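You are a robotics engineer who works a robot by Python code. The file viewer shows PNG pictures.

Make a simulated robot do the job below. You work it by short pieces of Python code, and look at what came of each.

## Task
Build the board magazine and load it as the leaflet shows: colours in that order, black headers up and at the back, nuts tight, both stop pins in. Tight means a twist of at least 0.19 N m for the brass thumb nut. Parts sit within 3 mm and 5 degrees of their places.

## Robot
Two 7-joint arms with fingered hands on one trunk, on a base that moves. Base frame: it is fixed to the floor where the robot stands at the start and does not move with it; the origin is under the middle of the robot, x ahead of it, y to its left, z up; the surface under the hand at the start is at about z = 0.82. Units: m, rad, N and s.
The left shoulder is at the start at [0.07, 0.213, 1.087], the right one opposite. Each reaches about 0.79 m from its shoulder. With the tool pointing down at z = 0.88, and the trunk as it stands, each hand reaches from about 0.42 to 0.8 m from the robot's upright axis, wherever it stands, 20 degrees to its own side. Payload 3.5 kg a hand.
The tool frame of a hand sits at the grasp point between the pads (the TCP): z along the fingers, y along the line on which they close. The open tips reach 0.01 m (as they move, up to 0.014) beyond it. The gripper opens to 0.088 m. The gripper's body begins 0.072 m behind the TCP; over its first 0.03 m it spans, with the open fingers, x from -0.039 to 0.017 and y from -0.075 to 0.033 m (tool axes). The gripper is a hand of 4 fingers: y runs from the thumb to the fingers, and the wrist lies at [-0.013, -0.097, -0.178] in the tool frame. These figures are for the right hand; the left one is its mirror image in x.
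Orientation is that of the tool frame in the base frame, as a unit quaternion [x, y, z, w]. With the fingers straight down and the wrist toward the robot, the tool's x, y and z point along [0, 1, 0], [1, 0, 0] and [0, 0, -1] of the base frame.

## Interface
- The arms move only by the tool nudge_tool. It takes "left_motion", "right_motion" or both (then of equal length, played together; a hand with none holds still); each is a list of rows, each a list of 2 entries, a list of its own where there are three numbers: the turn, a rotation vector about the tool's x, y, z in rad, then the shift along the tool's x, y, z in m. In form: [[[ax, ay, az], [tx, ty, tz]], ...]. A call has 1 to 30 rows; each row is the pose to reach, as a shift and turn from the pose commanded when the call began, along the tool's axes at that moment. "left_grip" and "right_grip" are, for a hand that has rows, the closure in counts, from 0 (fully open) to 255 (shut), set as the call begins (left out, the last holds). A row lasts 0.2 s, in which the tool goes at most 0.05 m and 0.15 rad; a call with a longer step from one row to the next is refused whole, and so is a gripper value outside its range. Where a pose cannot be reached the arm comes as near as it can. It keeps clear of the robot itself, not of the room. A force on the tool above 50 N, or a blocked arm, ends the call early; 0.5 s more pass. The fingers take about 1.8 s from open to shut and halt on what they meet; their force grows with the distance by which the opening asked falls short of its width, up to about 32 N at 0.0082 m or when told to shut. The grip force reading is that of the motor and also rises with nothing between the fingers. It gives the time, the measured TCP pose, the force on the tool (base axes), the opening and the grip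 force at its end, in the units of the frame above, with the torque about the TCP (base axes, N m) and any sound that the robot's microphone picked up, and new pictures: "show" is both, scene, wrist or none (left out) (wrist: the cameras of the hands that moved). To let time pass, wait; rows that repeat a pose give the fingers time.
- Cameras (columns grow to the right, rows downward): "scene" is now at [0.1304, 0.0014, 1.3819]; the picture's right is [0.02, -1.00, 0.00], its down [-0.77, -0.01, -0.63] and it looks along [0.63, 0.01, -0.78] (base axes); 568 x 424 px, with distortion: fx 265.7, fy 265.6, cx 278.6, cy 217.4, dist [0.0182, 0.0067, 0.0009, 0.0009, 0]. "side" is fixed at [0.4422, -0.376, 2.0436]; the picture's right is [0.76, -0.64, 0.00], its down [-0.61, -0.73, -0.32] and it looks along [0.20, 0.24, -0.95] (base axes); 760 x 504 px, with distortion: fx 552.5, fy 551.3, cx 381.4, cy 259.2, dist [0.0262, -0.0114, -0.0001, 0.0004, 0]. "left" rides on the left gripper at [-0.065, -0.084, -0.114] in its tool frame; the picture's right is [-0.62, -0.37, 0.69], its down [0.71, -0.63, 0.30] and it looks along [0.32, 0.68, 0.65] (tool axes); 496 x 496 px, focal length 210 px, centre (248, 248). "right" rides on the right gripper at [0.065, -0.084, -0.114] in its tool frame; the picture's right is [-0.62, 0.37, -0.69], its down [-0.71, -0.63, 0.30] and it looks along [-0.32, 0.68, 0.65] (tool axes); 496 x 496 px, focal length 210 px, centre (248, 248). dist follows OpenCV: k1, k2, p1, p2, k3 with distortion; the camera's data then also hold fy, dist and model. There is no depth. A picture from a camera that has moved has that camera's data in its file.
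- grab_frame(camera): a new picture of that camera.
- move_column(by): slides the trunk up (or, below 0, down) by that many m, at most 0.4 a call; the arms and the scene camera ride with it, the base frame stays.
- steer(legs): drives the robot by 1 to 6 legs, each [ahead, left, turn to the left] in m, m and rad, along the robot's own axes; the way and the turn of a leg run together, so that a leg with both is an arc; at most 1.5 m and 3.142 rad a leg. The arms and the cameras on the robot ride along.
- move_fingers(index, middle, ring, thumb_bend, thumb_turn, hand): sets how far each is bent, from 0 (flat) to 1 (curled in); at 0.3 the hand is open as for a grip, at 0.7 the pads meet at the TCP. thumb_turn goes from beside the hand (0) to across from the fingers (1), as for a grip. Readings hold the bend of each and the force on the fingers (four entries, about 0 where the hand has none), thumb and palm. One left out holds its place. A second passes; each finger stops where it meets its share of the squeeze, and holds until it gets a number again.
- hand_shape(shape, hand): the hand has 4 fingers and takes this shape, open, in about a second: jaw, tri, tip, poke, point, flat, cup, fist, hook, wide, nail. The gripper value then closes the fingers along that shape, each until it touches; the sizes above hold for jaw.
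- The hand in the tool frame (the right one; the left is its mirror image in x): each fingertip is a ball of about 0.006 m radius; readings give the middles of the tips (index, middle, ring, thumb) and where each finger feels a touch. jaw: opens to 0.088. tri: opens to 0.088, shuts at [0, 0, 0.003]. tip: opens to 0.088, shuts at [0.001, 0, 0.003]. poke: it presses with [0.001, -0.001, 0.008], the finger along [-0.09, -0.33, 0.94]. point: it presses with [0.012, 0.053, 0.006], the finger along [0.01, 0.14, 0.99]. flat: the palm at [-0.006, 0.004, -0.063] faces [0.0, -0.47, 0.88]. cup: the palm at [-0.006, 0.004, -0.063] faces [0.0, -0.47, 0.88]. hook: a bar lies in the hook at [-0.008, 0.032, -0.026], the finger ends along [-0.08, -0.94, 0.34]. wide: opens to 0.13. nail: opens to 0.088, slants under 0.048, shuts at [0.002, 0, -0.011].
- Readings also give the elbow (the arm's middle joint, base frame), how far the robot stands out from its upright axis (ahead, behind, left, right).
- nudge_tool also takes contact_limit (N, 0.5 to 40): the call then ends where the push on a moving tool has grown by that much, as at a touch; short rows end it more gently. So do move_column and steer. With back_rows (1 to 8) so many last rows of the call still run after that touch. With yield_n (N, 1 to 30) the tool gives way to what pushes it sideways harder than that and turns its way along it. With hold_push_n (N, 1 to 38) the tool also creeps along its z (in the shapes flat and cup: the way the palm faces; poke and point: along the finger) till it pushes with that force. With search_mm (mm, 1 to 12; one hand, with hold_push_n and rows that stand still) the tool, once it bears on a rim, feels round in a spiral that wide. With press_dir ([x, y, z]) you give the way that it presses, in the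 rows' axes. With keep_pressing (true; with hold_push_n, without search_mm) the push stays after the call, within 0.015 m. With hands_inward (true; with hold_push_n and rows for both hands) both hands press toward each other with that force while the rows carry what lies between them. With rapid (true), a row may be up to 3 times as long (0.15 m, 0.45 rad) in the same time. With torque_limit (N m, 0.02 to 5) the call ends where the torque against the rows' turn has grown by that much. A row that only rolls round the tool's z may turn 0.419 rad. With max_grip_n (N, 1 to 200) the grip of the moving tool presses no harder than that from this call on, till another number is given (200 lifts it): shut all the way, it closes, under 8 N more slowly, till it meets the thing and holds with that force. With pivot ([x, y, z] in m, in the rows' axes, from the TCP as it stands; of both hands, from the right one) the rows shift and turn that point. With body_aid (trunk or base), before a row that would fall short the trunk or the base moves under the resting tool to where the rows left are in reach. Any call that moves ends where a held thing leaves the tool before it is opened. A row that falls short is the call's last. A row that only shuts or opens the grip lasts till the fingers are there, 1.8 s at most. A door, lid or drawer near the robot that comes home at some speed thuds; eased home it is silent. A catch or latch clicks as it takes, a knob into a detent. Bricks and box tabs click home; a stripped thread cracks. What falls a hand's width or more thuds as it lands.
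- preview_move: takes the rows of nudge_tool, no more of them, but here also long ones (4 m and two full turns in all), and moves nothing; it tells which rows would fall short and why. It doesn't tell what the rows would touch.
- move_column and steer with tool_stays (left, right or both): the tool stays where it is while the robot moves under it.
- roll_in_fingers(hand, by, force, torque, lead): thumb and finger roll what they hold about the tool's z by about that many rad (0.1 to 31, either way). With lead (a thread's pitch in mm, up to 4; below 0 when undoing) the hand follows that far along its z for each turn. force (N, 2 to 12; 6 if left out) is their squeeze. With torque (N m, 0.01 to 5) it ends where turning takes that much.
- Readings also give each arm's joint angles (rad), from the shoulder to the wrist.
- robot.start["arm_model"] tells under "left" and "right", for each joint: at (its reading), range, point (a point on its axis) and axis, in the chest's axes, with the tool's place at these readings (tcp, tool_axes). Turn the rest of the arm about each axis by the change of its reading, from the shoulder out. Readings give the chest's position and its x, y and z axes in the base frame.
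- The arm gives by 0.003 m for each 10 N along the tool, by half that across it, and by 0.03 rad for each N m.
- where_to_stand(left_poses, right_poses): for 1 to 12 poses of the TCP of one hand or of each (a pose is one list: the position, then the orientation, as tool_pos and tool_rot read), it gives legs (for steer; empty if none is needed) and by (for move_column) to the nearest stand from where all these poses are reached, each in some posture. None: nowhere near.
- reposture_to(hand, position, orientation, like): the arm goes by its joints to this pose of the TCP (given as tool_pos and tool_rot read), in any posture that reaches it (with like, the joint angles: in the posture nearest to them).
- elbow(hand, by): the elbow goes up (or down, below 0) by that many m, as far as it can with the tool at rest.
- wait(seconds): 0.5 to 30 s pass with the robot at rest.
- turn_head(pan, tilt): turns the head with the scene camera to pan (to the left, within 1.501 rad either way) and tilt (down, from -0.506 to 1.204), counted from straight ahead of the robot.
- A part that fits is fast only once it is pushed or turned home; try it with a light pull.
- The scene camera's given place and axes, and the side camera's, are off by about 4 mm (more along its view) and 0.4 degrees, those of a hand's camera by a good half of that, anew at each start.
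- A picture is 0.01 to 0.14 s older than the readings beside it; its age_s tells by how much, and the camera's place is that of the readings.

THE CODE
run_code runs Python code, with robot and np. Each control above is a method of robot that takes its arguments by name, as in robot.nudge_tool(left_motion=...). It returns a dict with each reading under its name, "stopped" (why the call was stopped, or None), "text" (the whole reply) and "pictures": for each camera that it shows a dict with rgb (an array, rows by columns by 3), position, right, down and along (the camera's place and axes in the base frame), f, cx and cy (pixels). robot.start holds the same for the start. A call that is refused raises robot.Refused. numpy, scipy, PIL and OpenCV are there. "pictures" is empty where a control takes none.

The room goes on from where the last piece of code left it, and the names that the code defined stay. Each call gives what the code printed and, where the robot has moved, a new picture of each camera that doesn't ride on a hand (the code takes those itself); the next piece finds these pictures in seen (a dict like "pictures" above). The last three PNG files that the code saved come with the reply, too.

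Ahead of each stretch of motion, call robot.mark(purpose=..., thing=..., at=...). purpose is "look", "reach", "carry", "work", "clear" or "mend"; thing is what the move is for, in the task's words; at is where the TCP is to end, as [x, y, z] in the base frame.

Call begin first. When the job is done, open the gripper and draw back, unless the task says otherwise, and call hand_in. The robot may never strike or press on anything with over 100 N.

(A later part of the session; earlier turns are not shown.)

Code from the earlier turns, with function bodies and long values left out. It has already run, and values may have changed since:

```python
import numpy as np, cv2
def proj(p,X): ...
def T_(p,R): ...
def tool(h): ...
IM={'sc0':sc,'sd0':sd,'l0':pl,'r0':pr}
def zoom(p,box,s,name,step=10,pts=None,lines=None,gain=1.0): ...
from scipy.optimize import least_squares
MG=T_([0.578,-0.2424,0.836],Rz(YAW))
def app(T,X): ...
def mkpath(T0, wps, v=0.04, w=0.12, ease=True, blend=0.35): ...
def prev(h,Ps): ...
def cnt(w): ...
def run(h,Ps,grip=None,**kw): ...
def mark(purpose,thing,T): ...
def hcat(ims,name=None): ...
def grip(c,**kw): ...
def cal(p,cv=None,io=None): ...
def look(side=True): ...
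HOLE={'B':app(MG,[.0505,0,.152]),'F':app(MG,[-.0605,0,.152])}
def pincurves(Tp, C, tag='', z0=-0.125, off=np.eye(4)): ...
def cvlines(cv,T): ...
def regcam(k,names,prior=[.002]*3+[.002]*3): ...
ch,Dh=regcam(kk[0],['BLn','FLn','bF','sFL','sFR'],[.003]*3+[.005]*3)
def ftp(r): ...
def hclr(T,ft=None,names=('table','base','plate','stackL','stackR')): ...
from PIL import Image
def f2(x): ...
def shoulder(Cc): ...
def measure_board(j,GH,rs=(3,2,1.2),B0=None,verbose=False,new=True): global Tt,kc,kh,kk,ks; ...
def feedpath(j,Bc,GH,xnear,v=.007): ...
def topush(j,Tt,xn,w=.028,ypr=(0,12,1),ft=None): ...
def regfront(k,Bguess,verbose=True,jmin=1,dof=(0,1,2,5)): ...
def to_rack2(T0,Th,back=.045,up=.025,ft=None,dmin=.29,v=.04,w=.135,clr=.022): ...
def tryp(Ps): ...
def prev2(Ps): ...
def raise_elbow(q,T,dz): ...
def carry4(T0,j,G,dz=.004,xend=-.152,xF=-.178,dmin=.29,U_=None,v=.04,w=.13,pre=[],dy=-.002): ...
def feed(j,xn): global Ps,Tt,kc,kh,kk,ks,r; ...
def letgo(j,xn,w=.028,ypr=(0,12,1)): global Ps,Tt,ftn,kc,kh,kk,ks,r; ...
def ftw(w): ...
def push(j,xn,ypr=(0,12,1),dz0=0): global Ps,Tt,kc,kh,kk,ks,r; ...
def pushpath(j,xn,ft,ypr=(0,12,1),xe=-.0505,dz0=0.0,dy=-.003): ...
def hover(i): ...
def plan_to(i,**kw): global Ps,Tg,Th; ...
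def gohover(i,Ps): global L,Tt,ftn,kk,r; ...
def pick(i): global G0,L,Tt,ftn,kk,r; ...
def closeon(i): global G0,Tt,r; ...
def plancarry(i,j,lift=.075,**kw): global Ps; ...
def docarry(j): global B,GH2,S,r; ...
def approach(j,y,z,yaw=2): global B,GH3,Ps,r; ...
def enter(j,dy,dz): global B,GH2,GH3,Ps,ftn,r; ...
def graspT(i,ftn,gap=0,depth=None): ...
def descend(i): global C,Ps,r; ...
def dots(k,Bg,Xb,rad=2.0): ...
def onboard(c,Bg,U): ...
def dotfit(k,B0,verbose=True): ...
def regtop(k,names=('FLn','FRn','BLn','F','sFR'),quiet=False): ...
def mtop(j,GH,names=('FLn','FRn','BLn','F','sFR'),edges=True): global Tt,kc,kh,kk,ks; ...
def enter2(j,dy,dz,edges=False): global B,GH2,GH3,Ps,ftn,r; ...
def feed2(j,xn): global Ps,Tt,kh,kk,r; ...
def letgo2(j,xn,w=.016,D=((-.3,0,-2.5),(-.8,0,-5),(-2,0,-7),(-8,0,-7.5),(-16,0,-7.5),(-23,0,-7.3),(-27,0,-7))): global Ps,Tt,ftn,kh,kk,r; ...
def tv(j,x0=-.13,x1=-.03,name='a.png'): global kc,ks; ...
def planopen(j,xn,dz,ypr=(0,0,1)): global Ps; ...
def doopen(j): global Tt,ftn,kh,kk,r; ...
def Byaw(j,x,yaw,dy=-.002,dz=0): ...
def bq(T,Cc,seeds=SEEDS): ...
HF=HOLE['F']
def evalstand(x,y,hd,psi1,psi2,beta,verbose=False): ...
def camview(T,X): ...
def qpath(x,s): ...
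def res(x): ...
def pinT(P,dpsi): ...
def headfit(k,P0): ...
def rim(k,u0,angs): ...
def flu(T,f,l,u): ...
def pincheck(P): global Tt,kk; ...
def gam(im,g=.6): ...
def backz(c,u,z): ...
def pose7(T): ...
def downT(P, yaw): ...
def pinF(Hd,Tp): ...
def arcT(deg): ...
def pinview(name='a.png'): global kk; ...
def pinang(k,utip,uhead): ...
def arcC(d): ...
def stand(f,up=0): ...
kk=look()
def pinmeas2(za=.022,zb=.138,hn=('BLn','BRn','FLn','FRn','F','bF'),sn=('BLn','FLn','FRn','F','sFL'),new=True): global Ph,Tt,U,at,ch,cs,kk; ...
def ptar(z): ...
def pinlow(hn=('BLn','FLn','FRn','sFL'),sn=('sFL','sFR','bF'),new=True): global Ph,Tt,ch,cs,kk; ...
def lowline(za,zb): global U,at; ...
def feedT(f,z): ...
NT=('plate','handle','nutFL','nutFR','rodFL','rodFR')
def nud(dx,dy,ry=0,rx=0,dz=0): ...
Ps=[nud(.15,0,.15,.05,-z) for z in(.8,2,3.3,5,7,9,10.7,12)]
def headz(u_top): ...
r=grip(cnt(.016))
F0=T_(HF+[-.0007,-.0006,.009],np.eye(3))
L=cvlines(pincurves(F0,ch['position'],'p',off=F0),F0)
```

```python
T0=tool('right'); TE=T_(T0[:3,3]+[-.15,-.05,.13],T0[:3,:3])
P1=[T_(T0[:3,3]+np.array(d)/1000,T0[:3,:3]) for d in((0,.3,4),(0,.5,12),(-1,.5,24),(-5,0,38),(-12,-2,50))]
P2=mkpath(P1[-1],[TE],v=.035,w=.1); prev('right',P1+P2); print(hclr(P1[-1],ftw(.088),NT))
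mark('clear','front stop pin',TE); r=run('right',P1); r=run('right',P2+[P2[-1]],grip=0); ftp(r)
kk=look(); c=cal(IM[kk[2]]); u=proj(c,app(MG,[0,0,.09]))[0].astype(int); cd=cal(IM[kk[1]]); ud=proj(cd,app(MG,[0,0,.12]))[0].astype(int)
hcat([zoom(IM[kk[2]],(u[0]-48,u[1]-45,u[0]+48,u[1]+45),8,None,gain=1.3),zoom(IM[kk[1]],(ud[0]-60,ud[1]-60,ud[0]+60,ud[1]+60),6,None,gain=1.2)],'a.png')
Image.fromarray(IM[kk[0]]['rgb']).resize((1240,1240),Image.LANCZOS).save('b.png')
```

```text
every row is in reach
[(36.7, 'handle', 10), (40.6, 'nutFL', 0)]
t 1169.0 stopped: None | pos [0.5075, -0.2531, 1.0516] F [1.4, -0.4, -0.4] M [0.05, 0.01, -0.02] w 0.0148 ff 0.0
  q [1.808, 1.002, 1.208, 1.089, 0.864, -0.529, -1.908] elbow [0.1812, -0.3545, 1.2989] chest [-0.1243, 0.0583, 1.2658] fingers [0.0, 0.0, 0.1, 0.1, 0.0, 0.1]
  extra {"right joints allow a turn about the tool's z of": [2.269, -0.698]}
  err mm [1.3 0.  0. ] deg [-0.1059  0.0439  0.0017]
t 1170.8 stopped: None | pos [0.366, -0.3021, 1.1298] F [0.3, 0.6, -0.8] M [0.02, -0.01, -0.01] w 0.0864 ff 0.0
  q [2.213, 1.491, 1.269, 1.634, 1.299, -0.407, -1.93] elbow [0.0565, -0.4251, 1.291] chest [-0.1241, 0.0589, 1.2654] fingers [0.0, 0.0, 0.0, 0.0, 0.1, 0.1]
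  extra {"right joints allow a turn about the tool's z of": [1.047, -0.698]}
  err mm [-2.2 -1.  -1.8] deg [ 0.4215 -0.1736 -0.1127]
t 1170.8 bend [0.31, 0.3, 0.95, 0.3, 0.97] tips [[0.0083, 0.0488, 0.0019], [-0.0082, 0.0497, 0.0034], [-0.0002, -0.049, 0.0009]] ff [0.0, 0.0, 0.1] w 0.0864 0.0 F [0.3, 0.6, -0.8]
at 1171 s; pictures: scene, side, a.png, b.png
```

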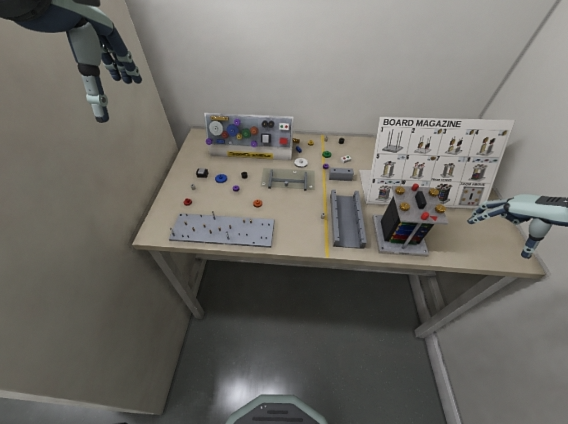

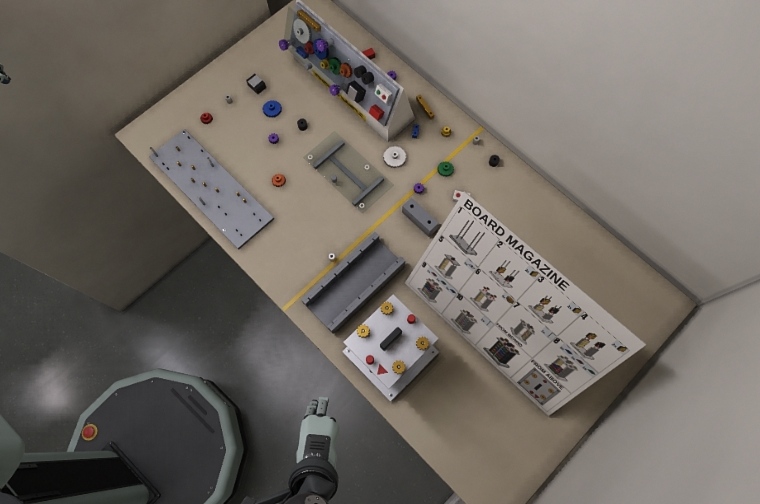

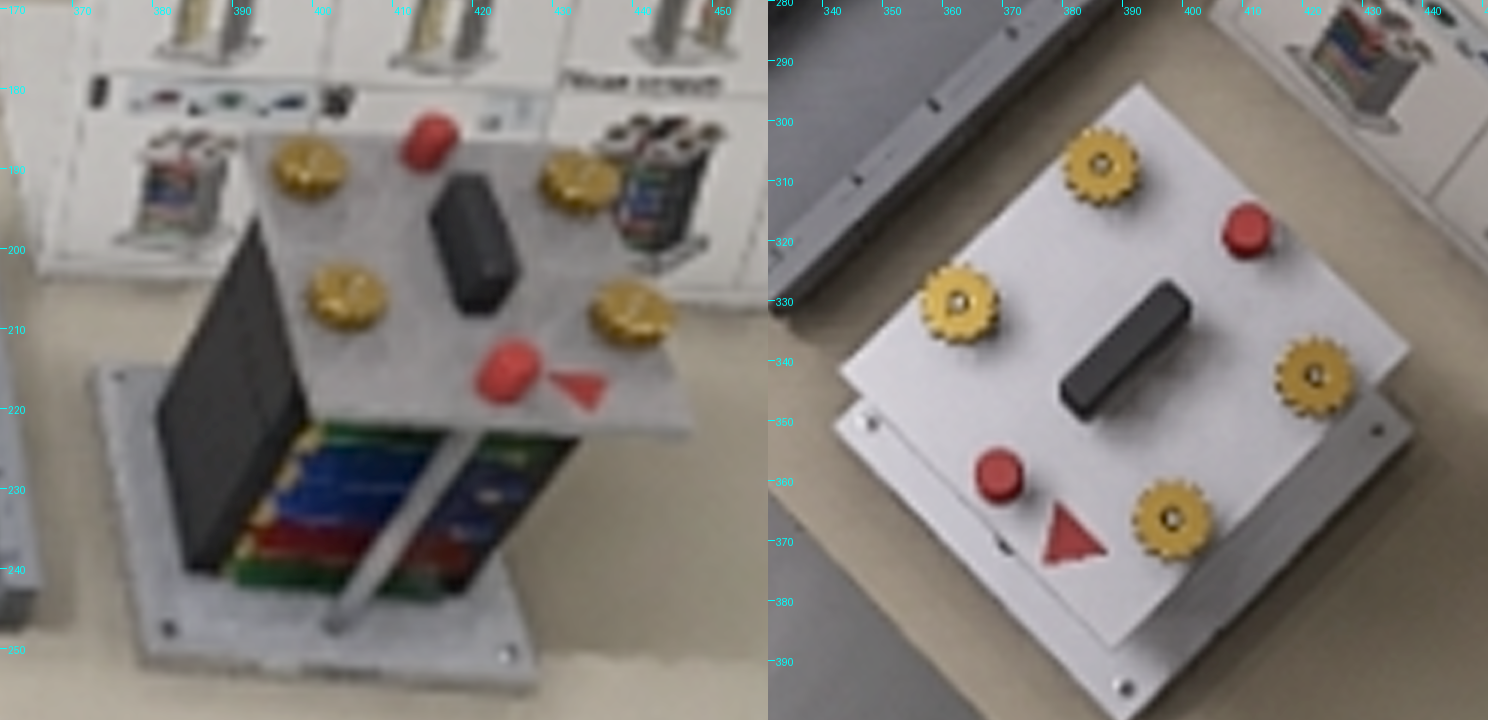

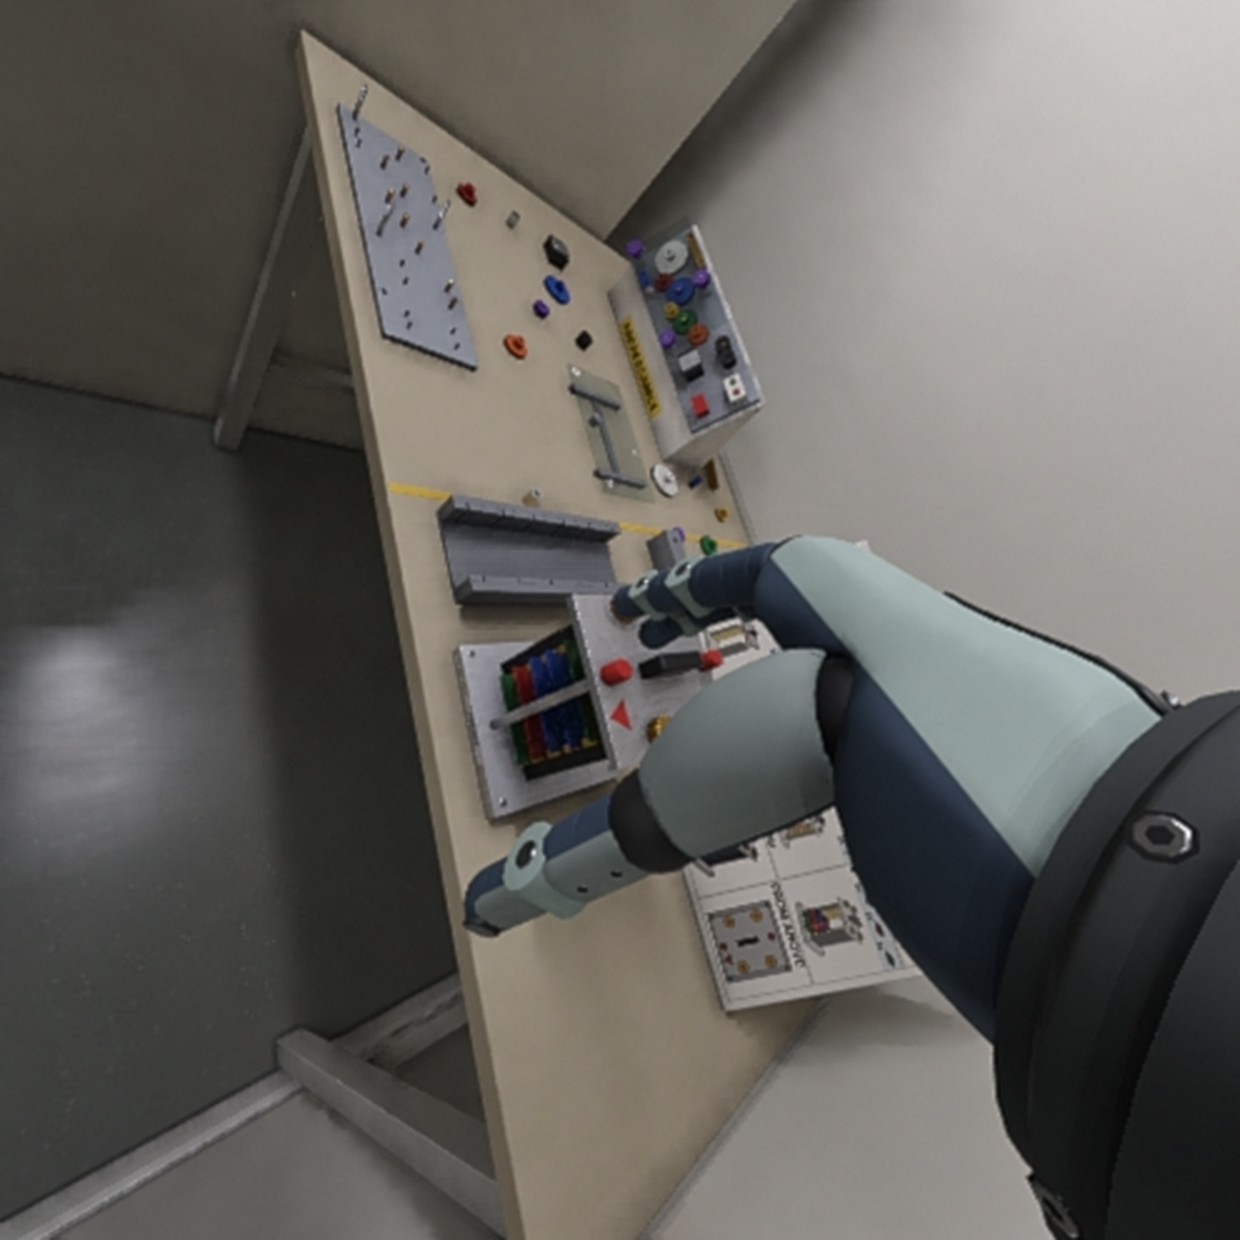

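```python
a=Image.fromarray(IM['r277']['rgb'][335:395,80:145]).resize((845,780),Image.LANCZOS).rotate(90,expand=True)
b=Image.fromarray(IM['r268']['rgb'][140:205,85:155]).resize((840,780),Image.LANCZOS).rotate(-130,expand=False)
W_=Image.new('RGB',(1630,850)); W_.paste(a,(0,0)); W_.paste(b,(790,0)); W_.point(lambda v:min(255,int(v*1.6))).save('a.png')
A0=IM['sd0']['rgb']; A1=IM[kk[1]]['rgb']
Image.fromarray(np.hstack([A0[:440,110:700],A1[:440,110:700]])).resize((1620,604),Image.LANCZOS).save('b.png')
# head heights of both pins, from the scene and side views
from scipy.ndimage import center_of_mass
cs,_=regcam(kk[2],['sFL','sFR']); cd=cal(IM[kk[1]])
def redc(k,u,R):
    im=IM[k]['rgb'].astype(float); m=np.clip((im[...,0]-1.45*np.maximum(im[...,1],im[...,2]))/25,0,1); yy,xx=np.mgrid[:m.shape[0],:m.shape[1]]; m=m*((xx-u[0])**2+(yy-u[1])**2<R*R); return np.array(center_of_mass(m)[::-1])
for n in 'FB':
    u=redc(kk[2],proj(cs,HOLE[n]+[0,0,.009])[0],4.8); s=least_squares(lambda z:proj(cs,HOLE[n]+[-.0005,-.0005,z[0]])[0]-u,[.009]); print(n,'head centre above plate mm',round(s.x[0]*1000,1),s.fun.round(2))
```

```text
res px {'sc304sFL': (0.2, -0.1), 'sc304sFR': (-0.1, 0.2)} sd [1.25 1.04 1.64 1.99 1.99 1.99]
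pos mm [0.41 0.16 0.53] rot deg [-0.01 -0.    0.01]
F head centre above plate mm 7.8 [0.03 0.02]
B head centre above plate mm 8.0 [0.01 0.01]
at 1171 s; pictures: a.png, b.png
```

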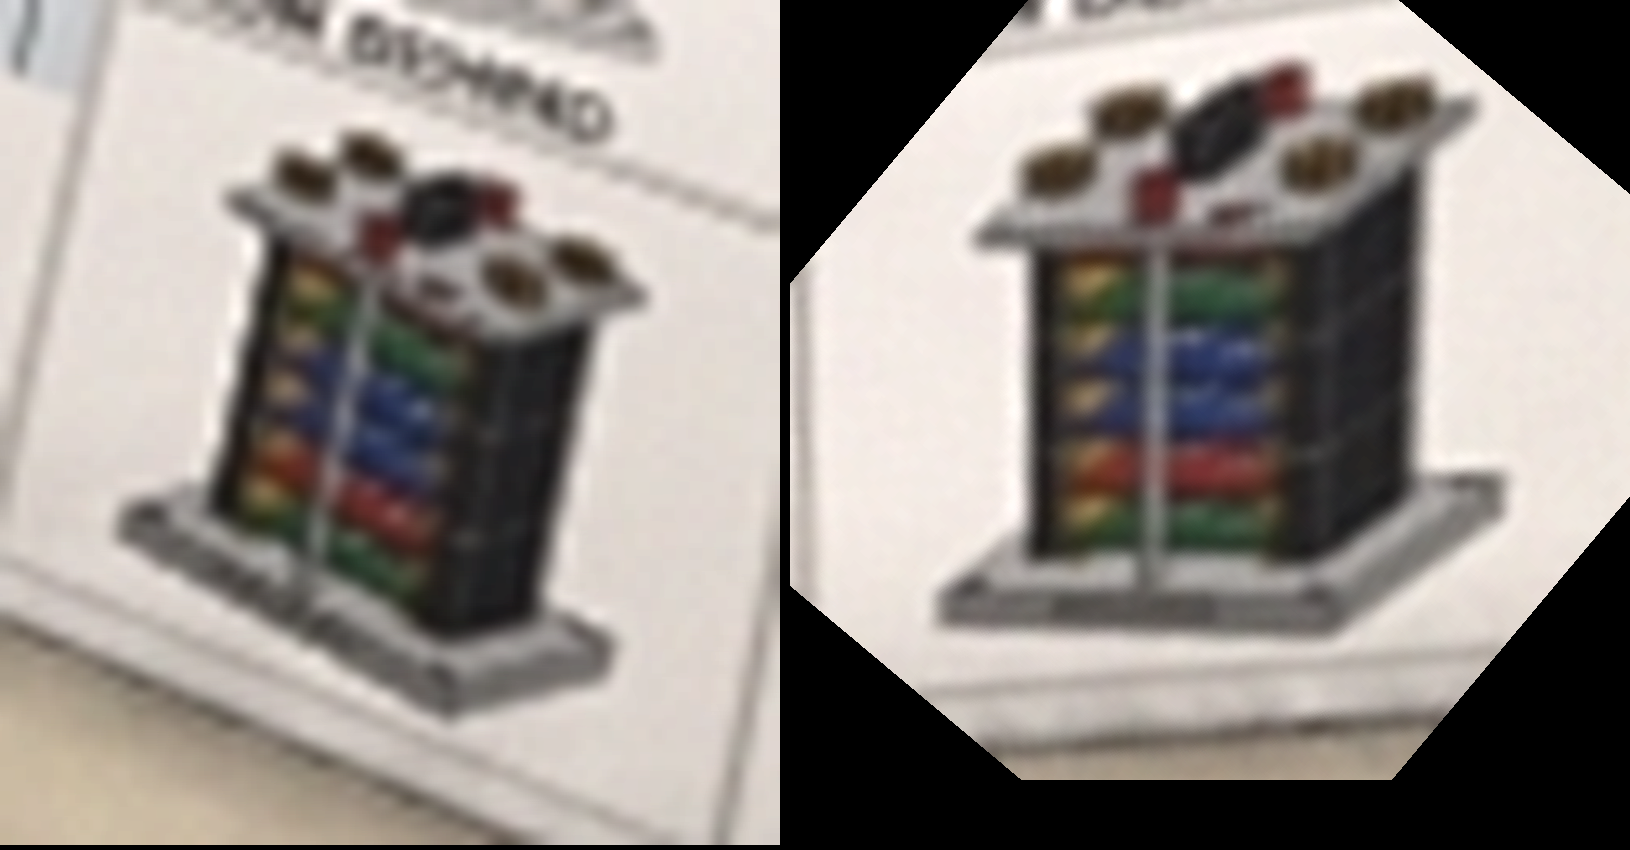

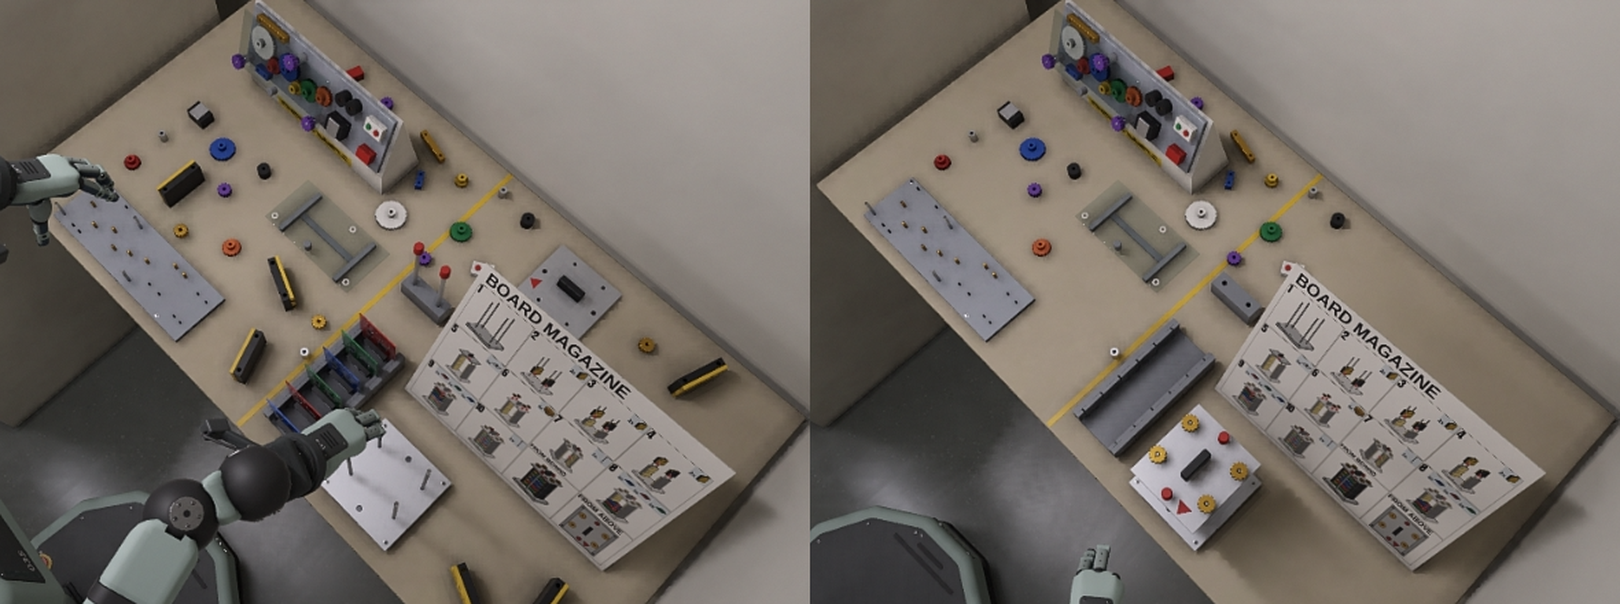

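Request:
hand_in()

```text
Handed in.
```

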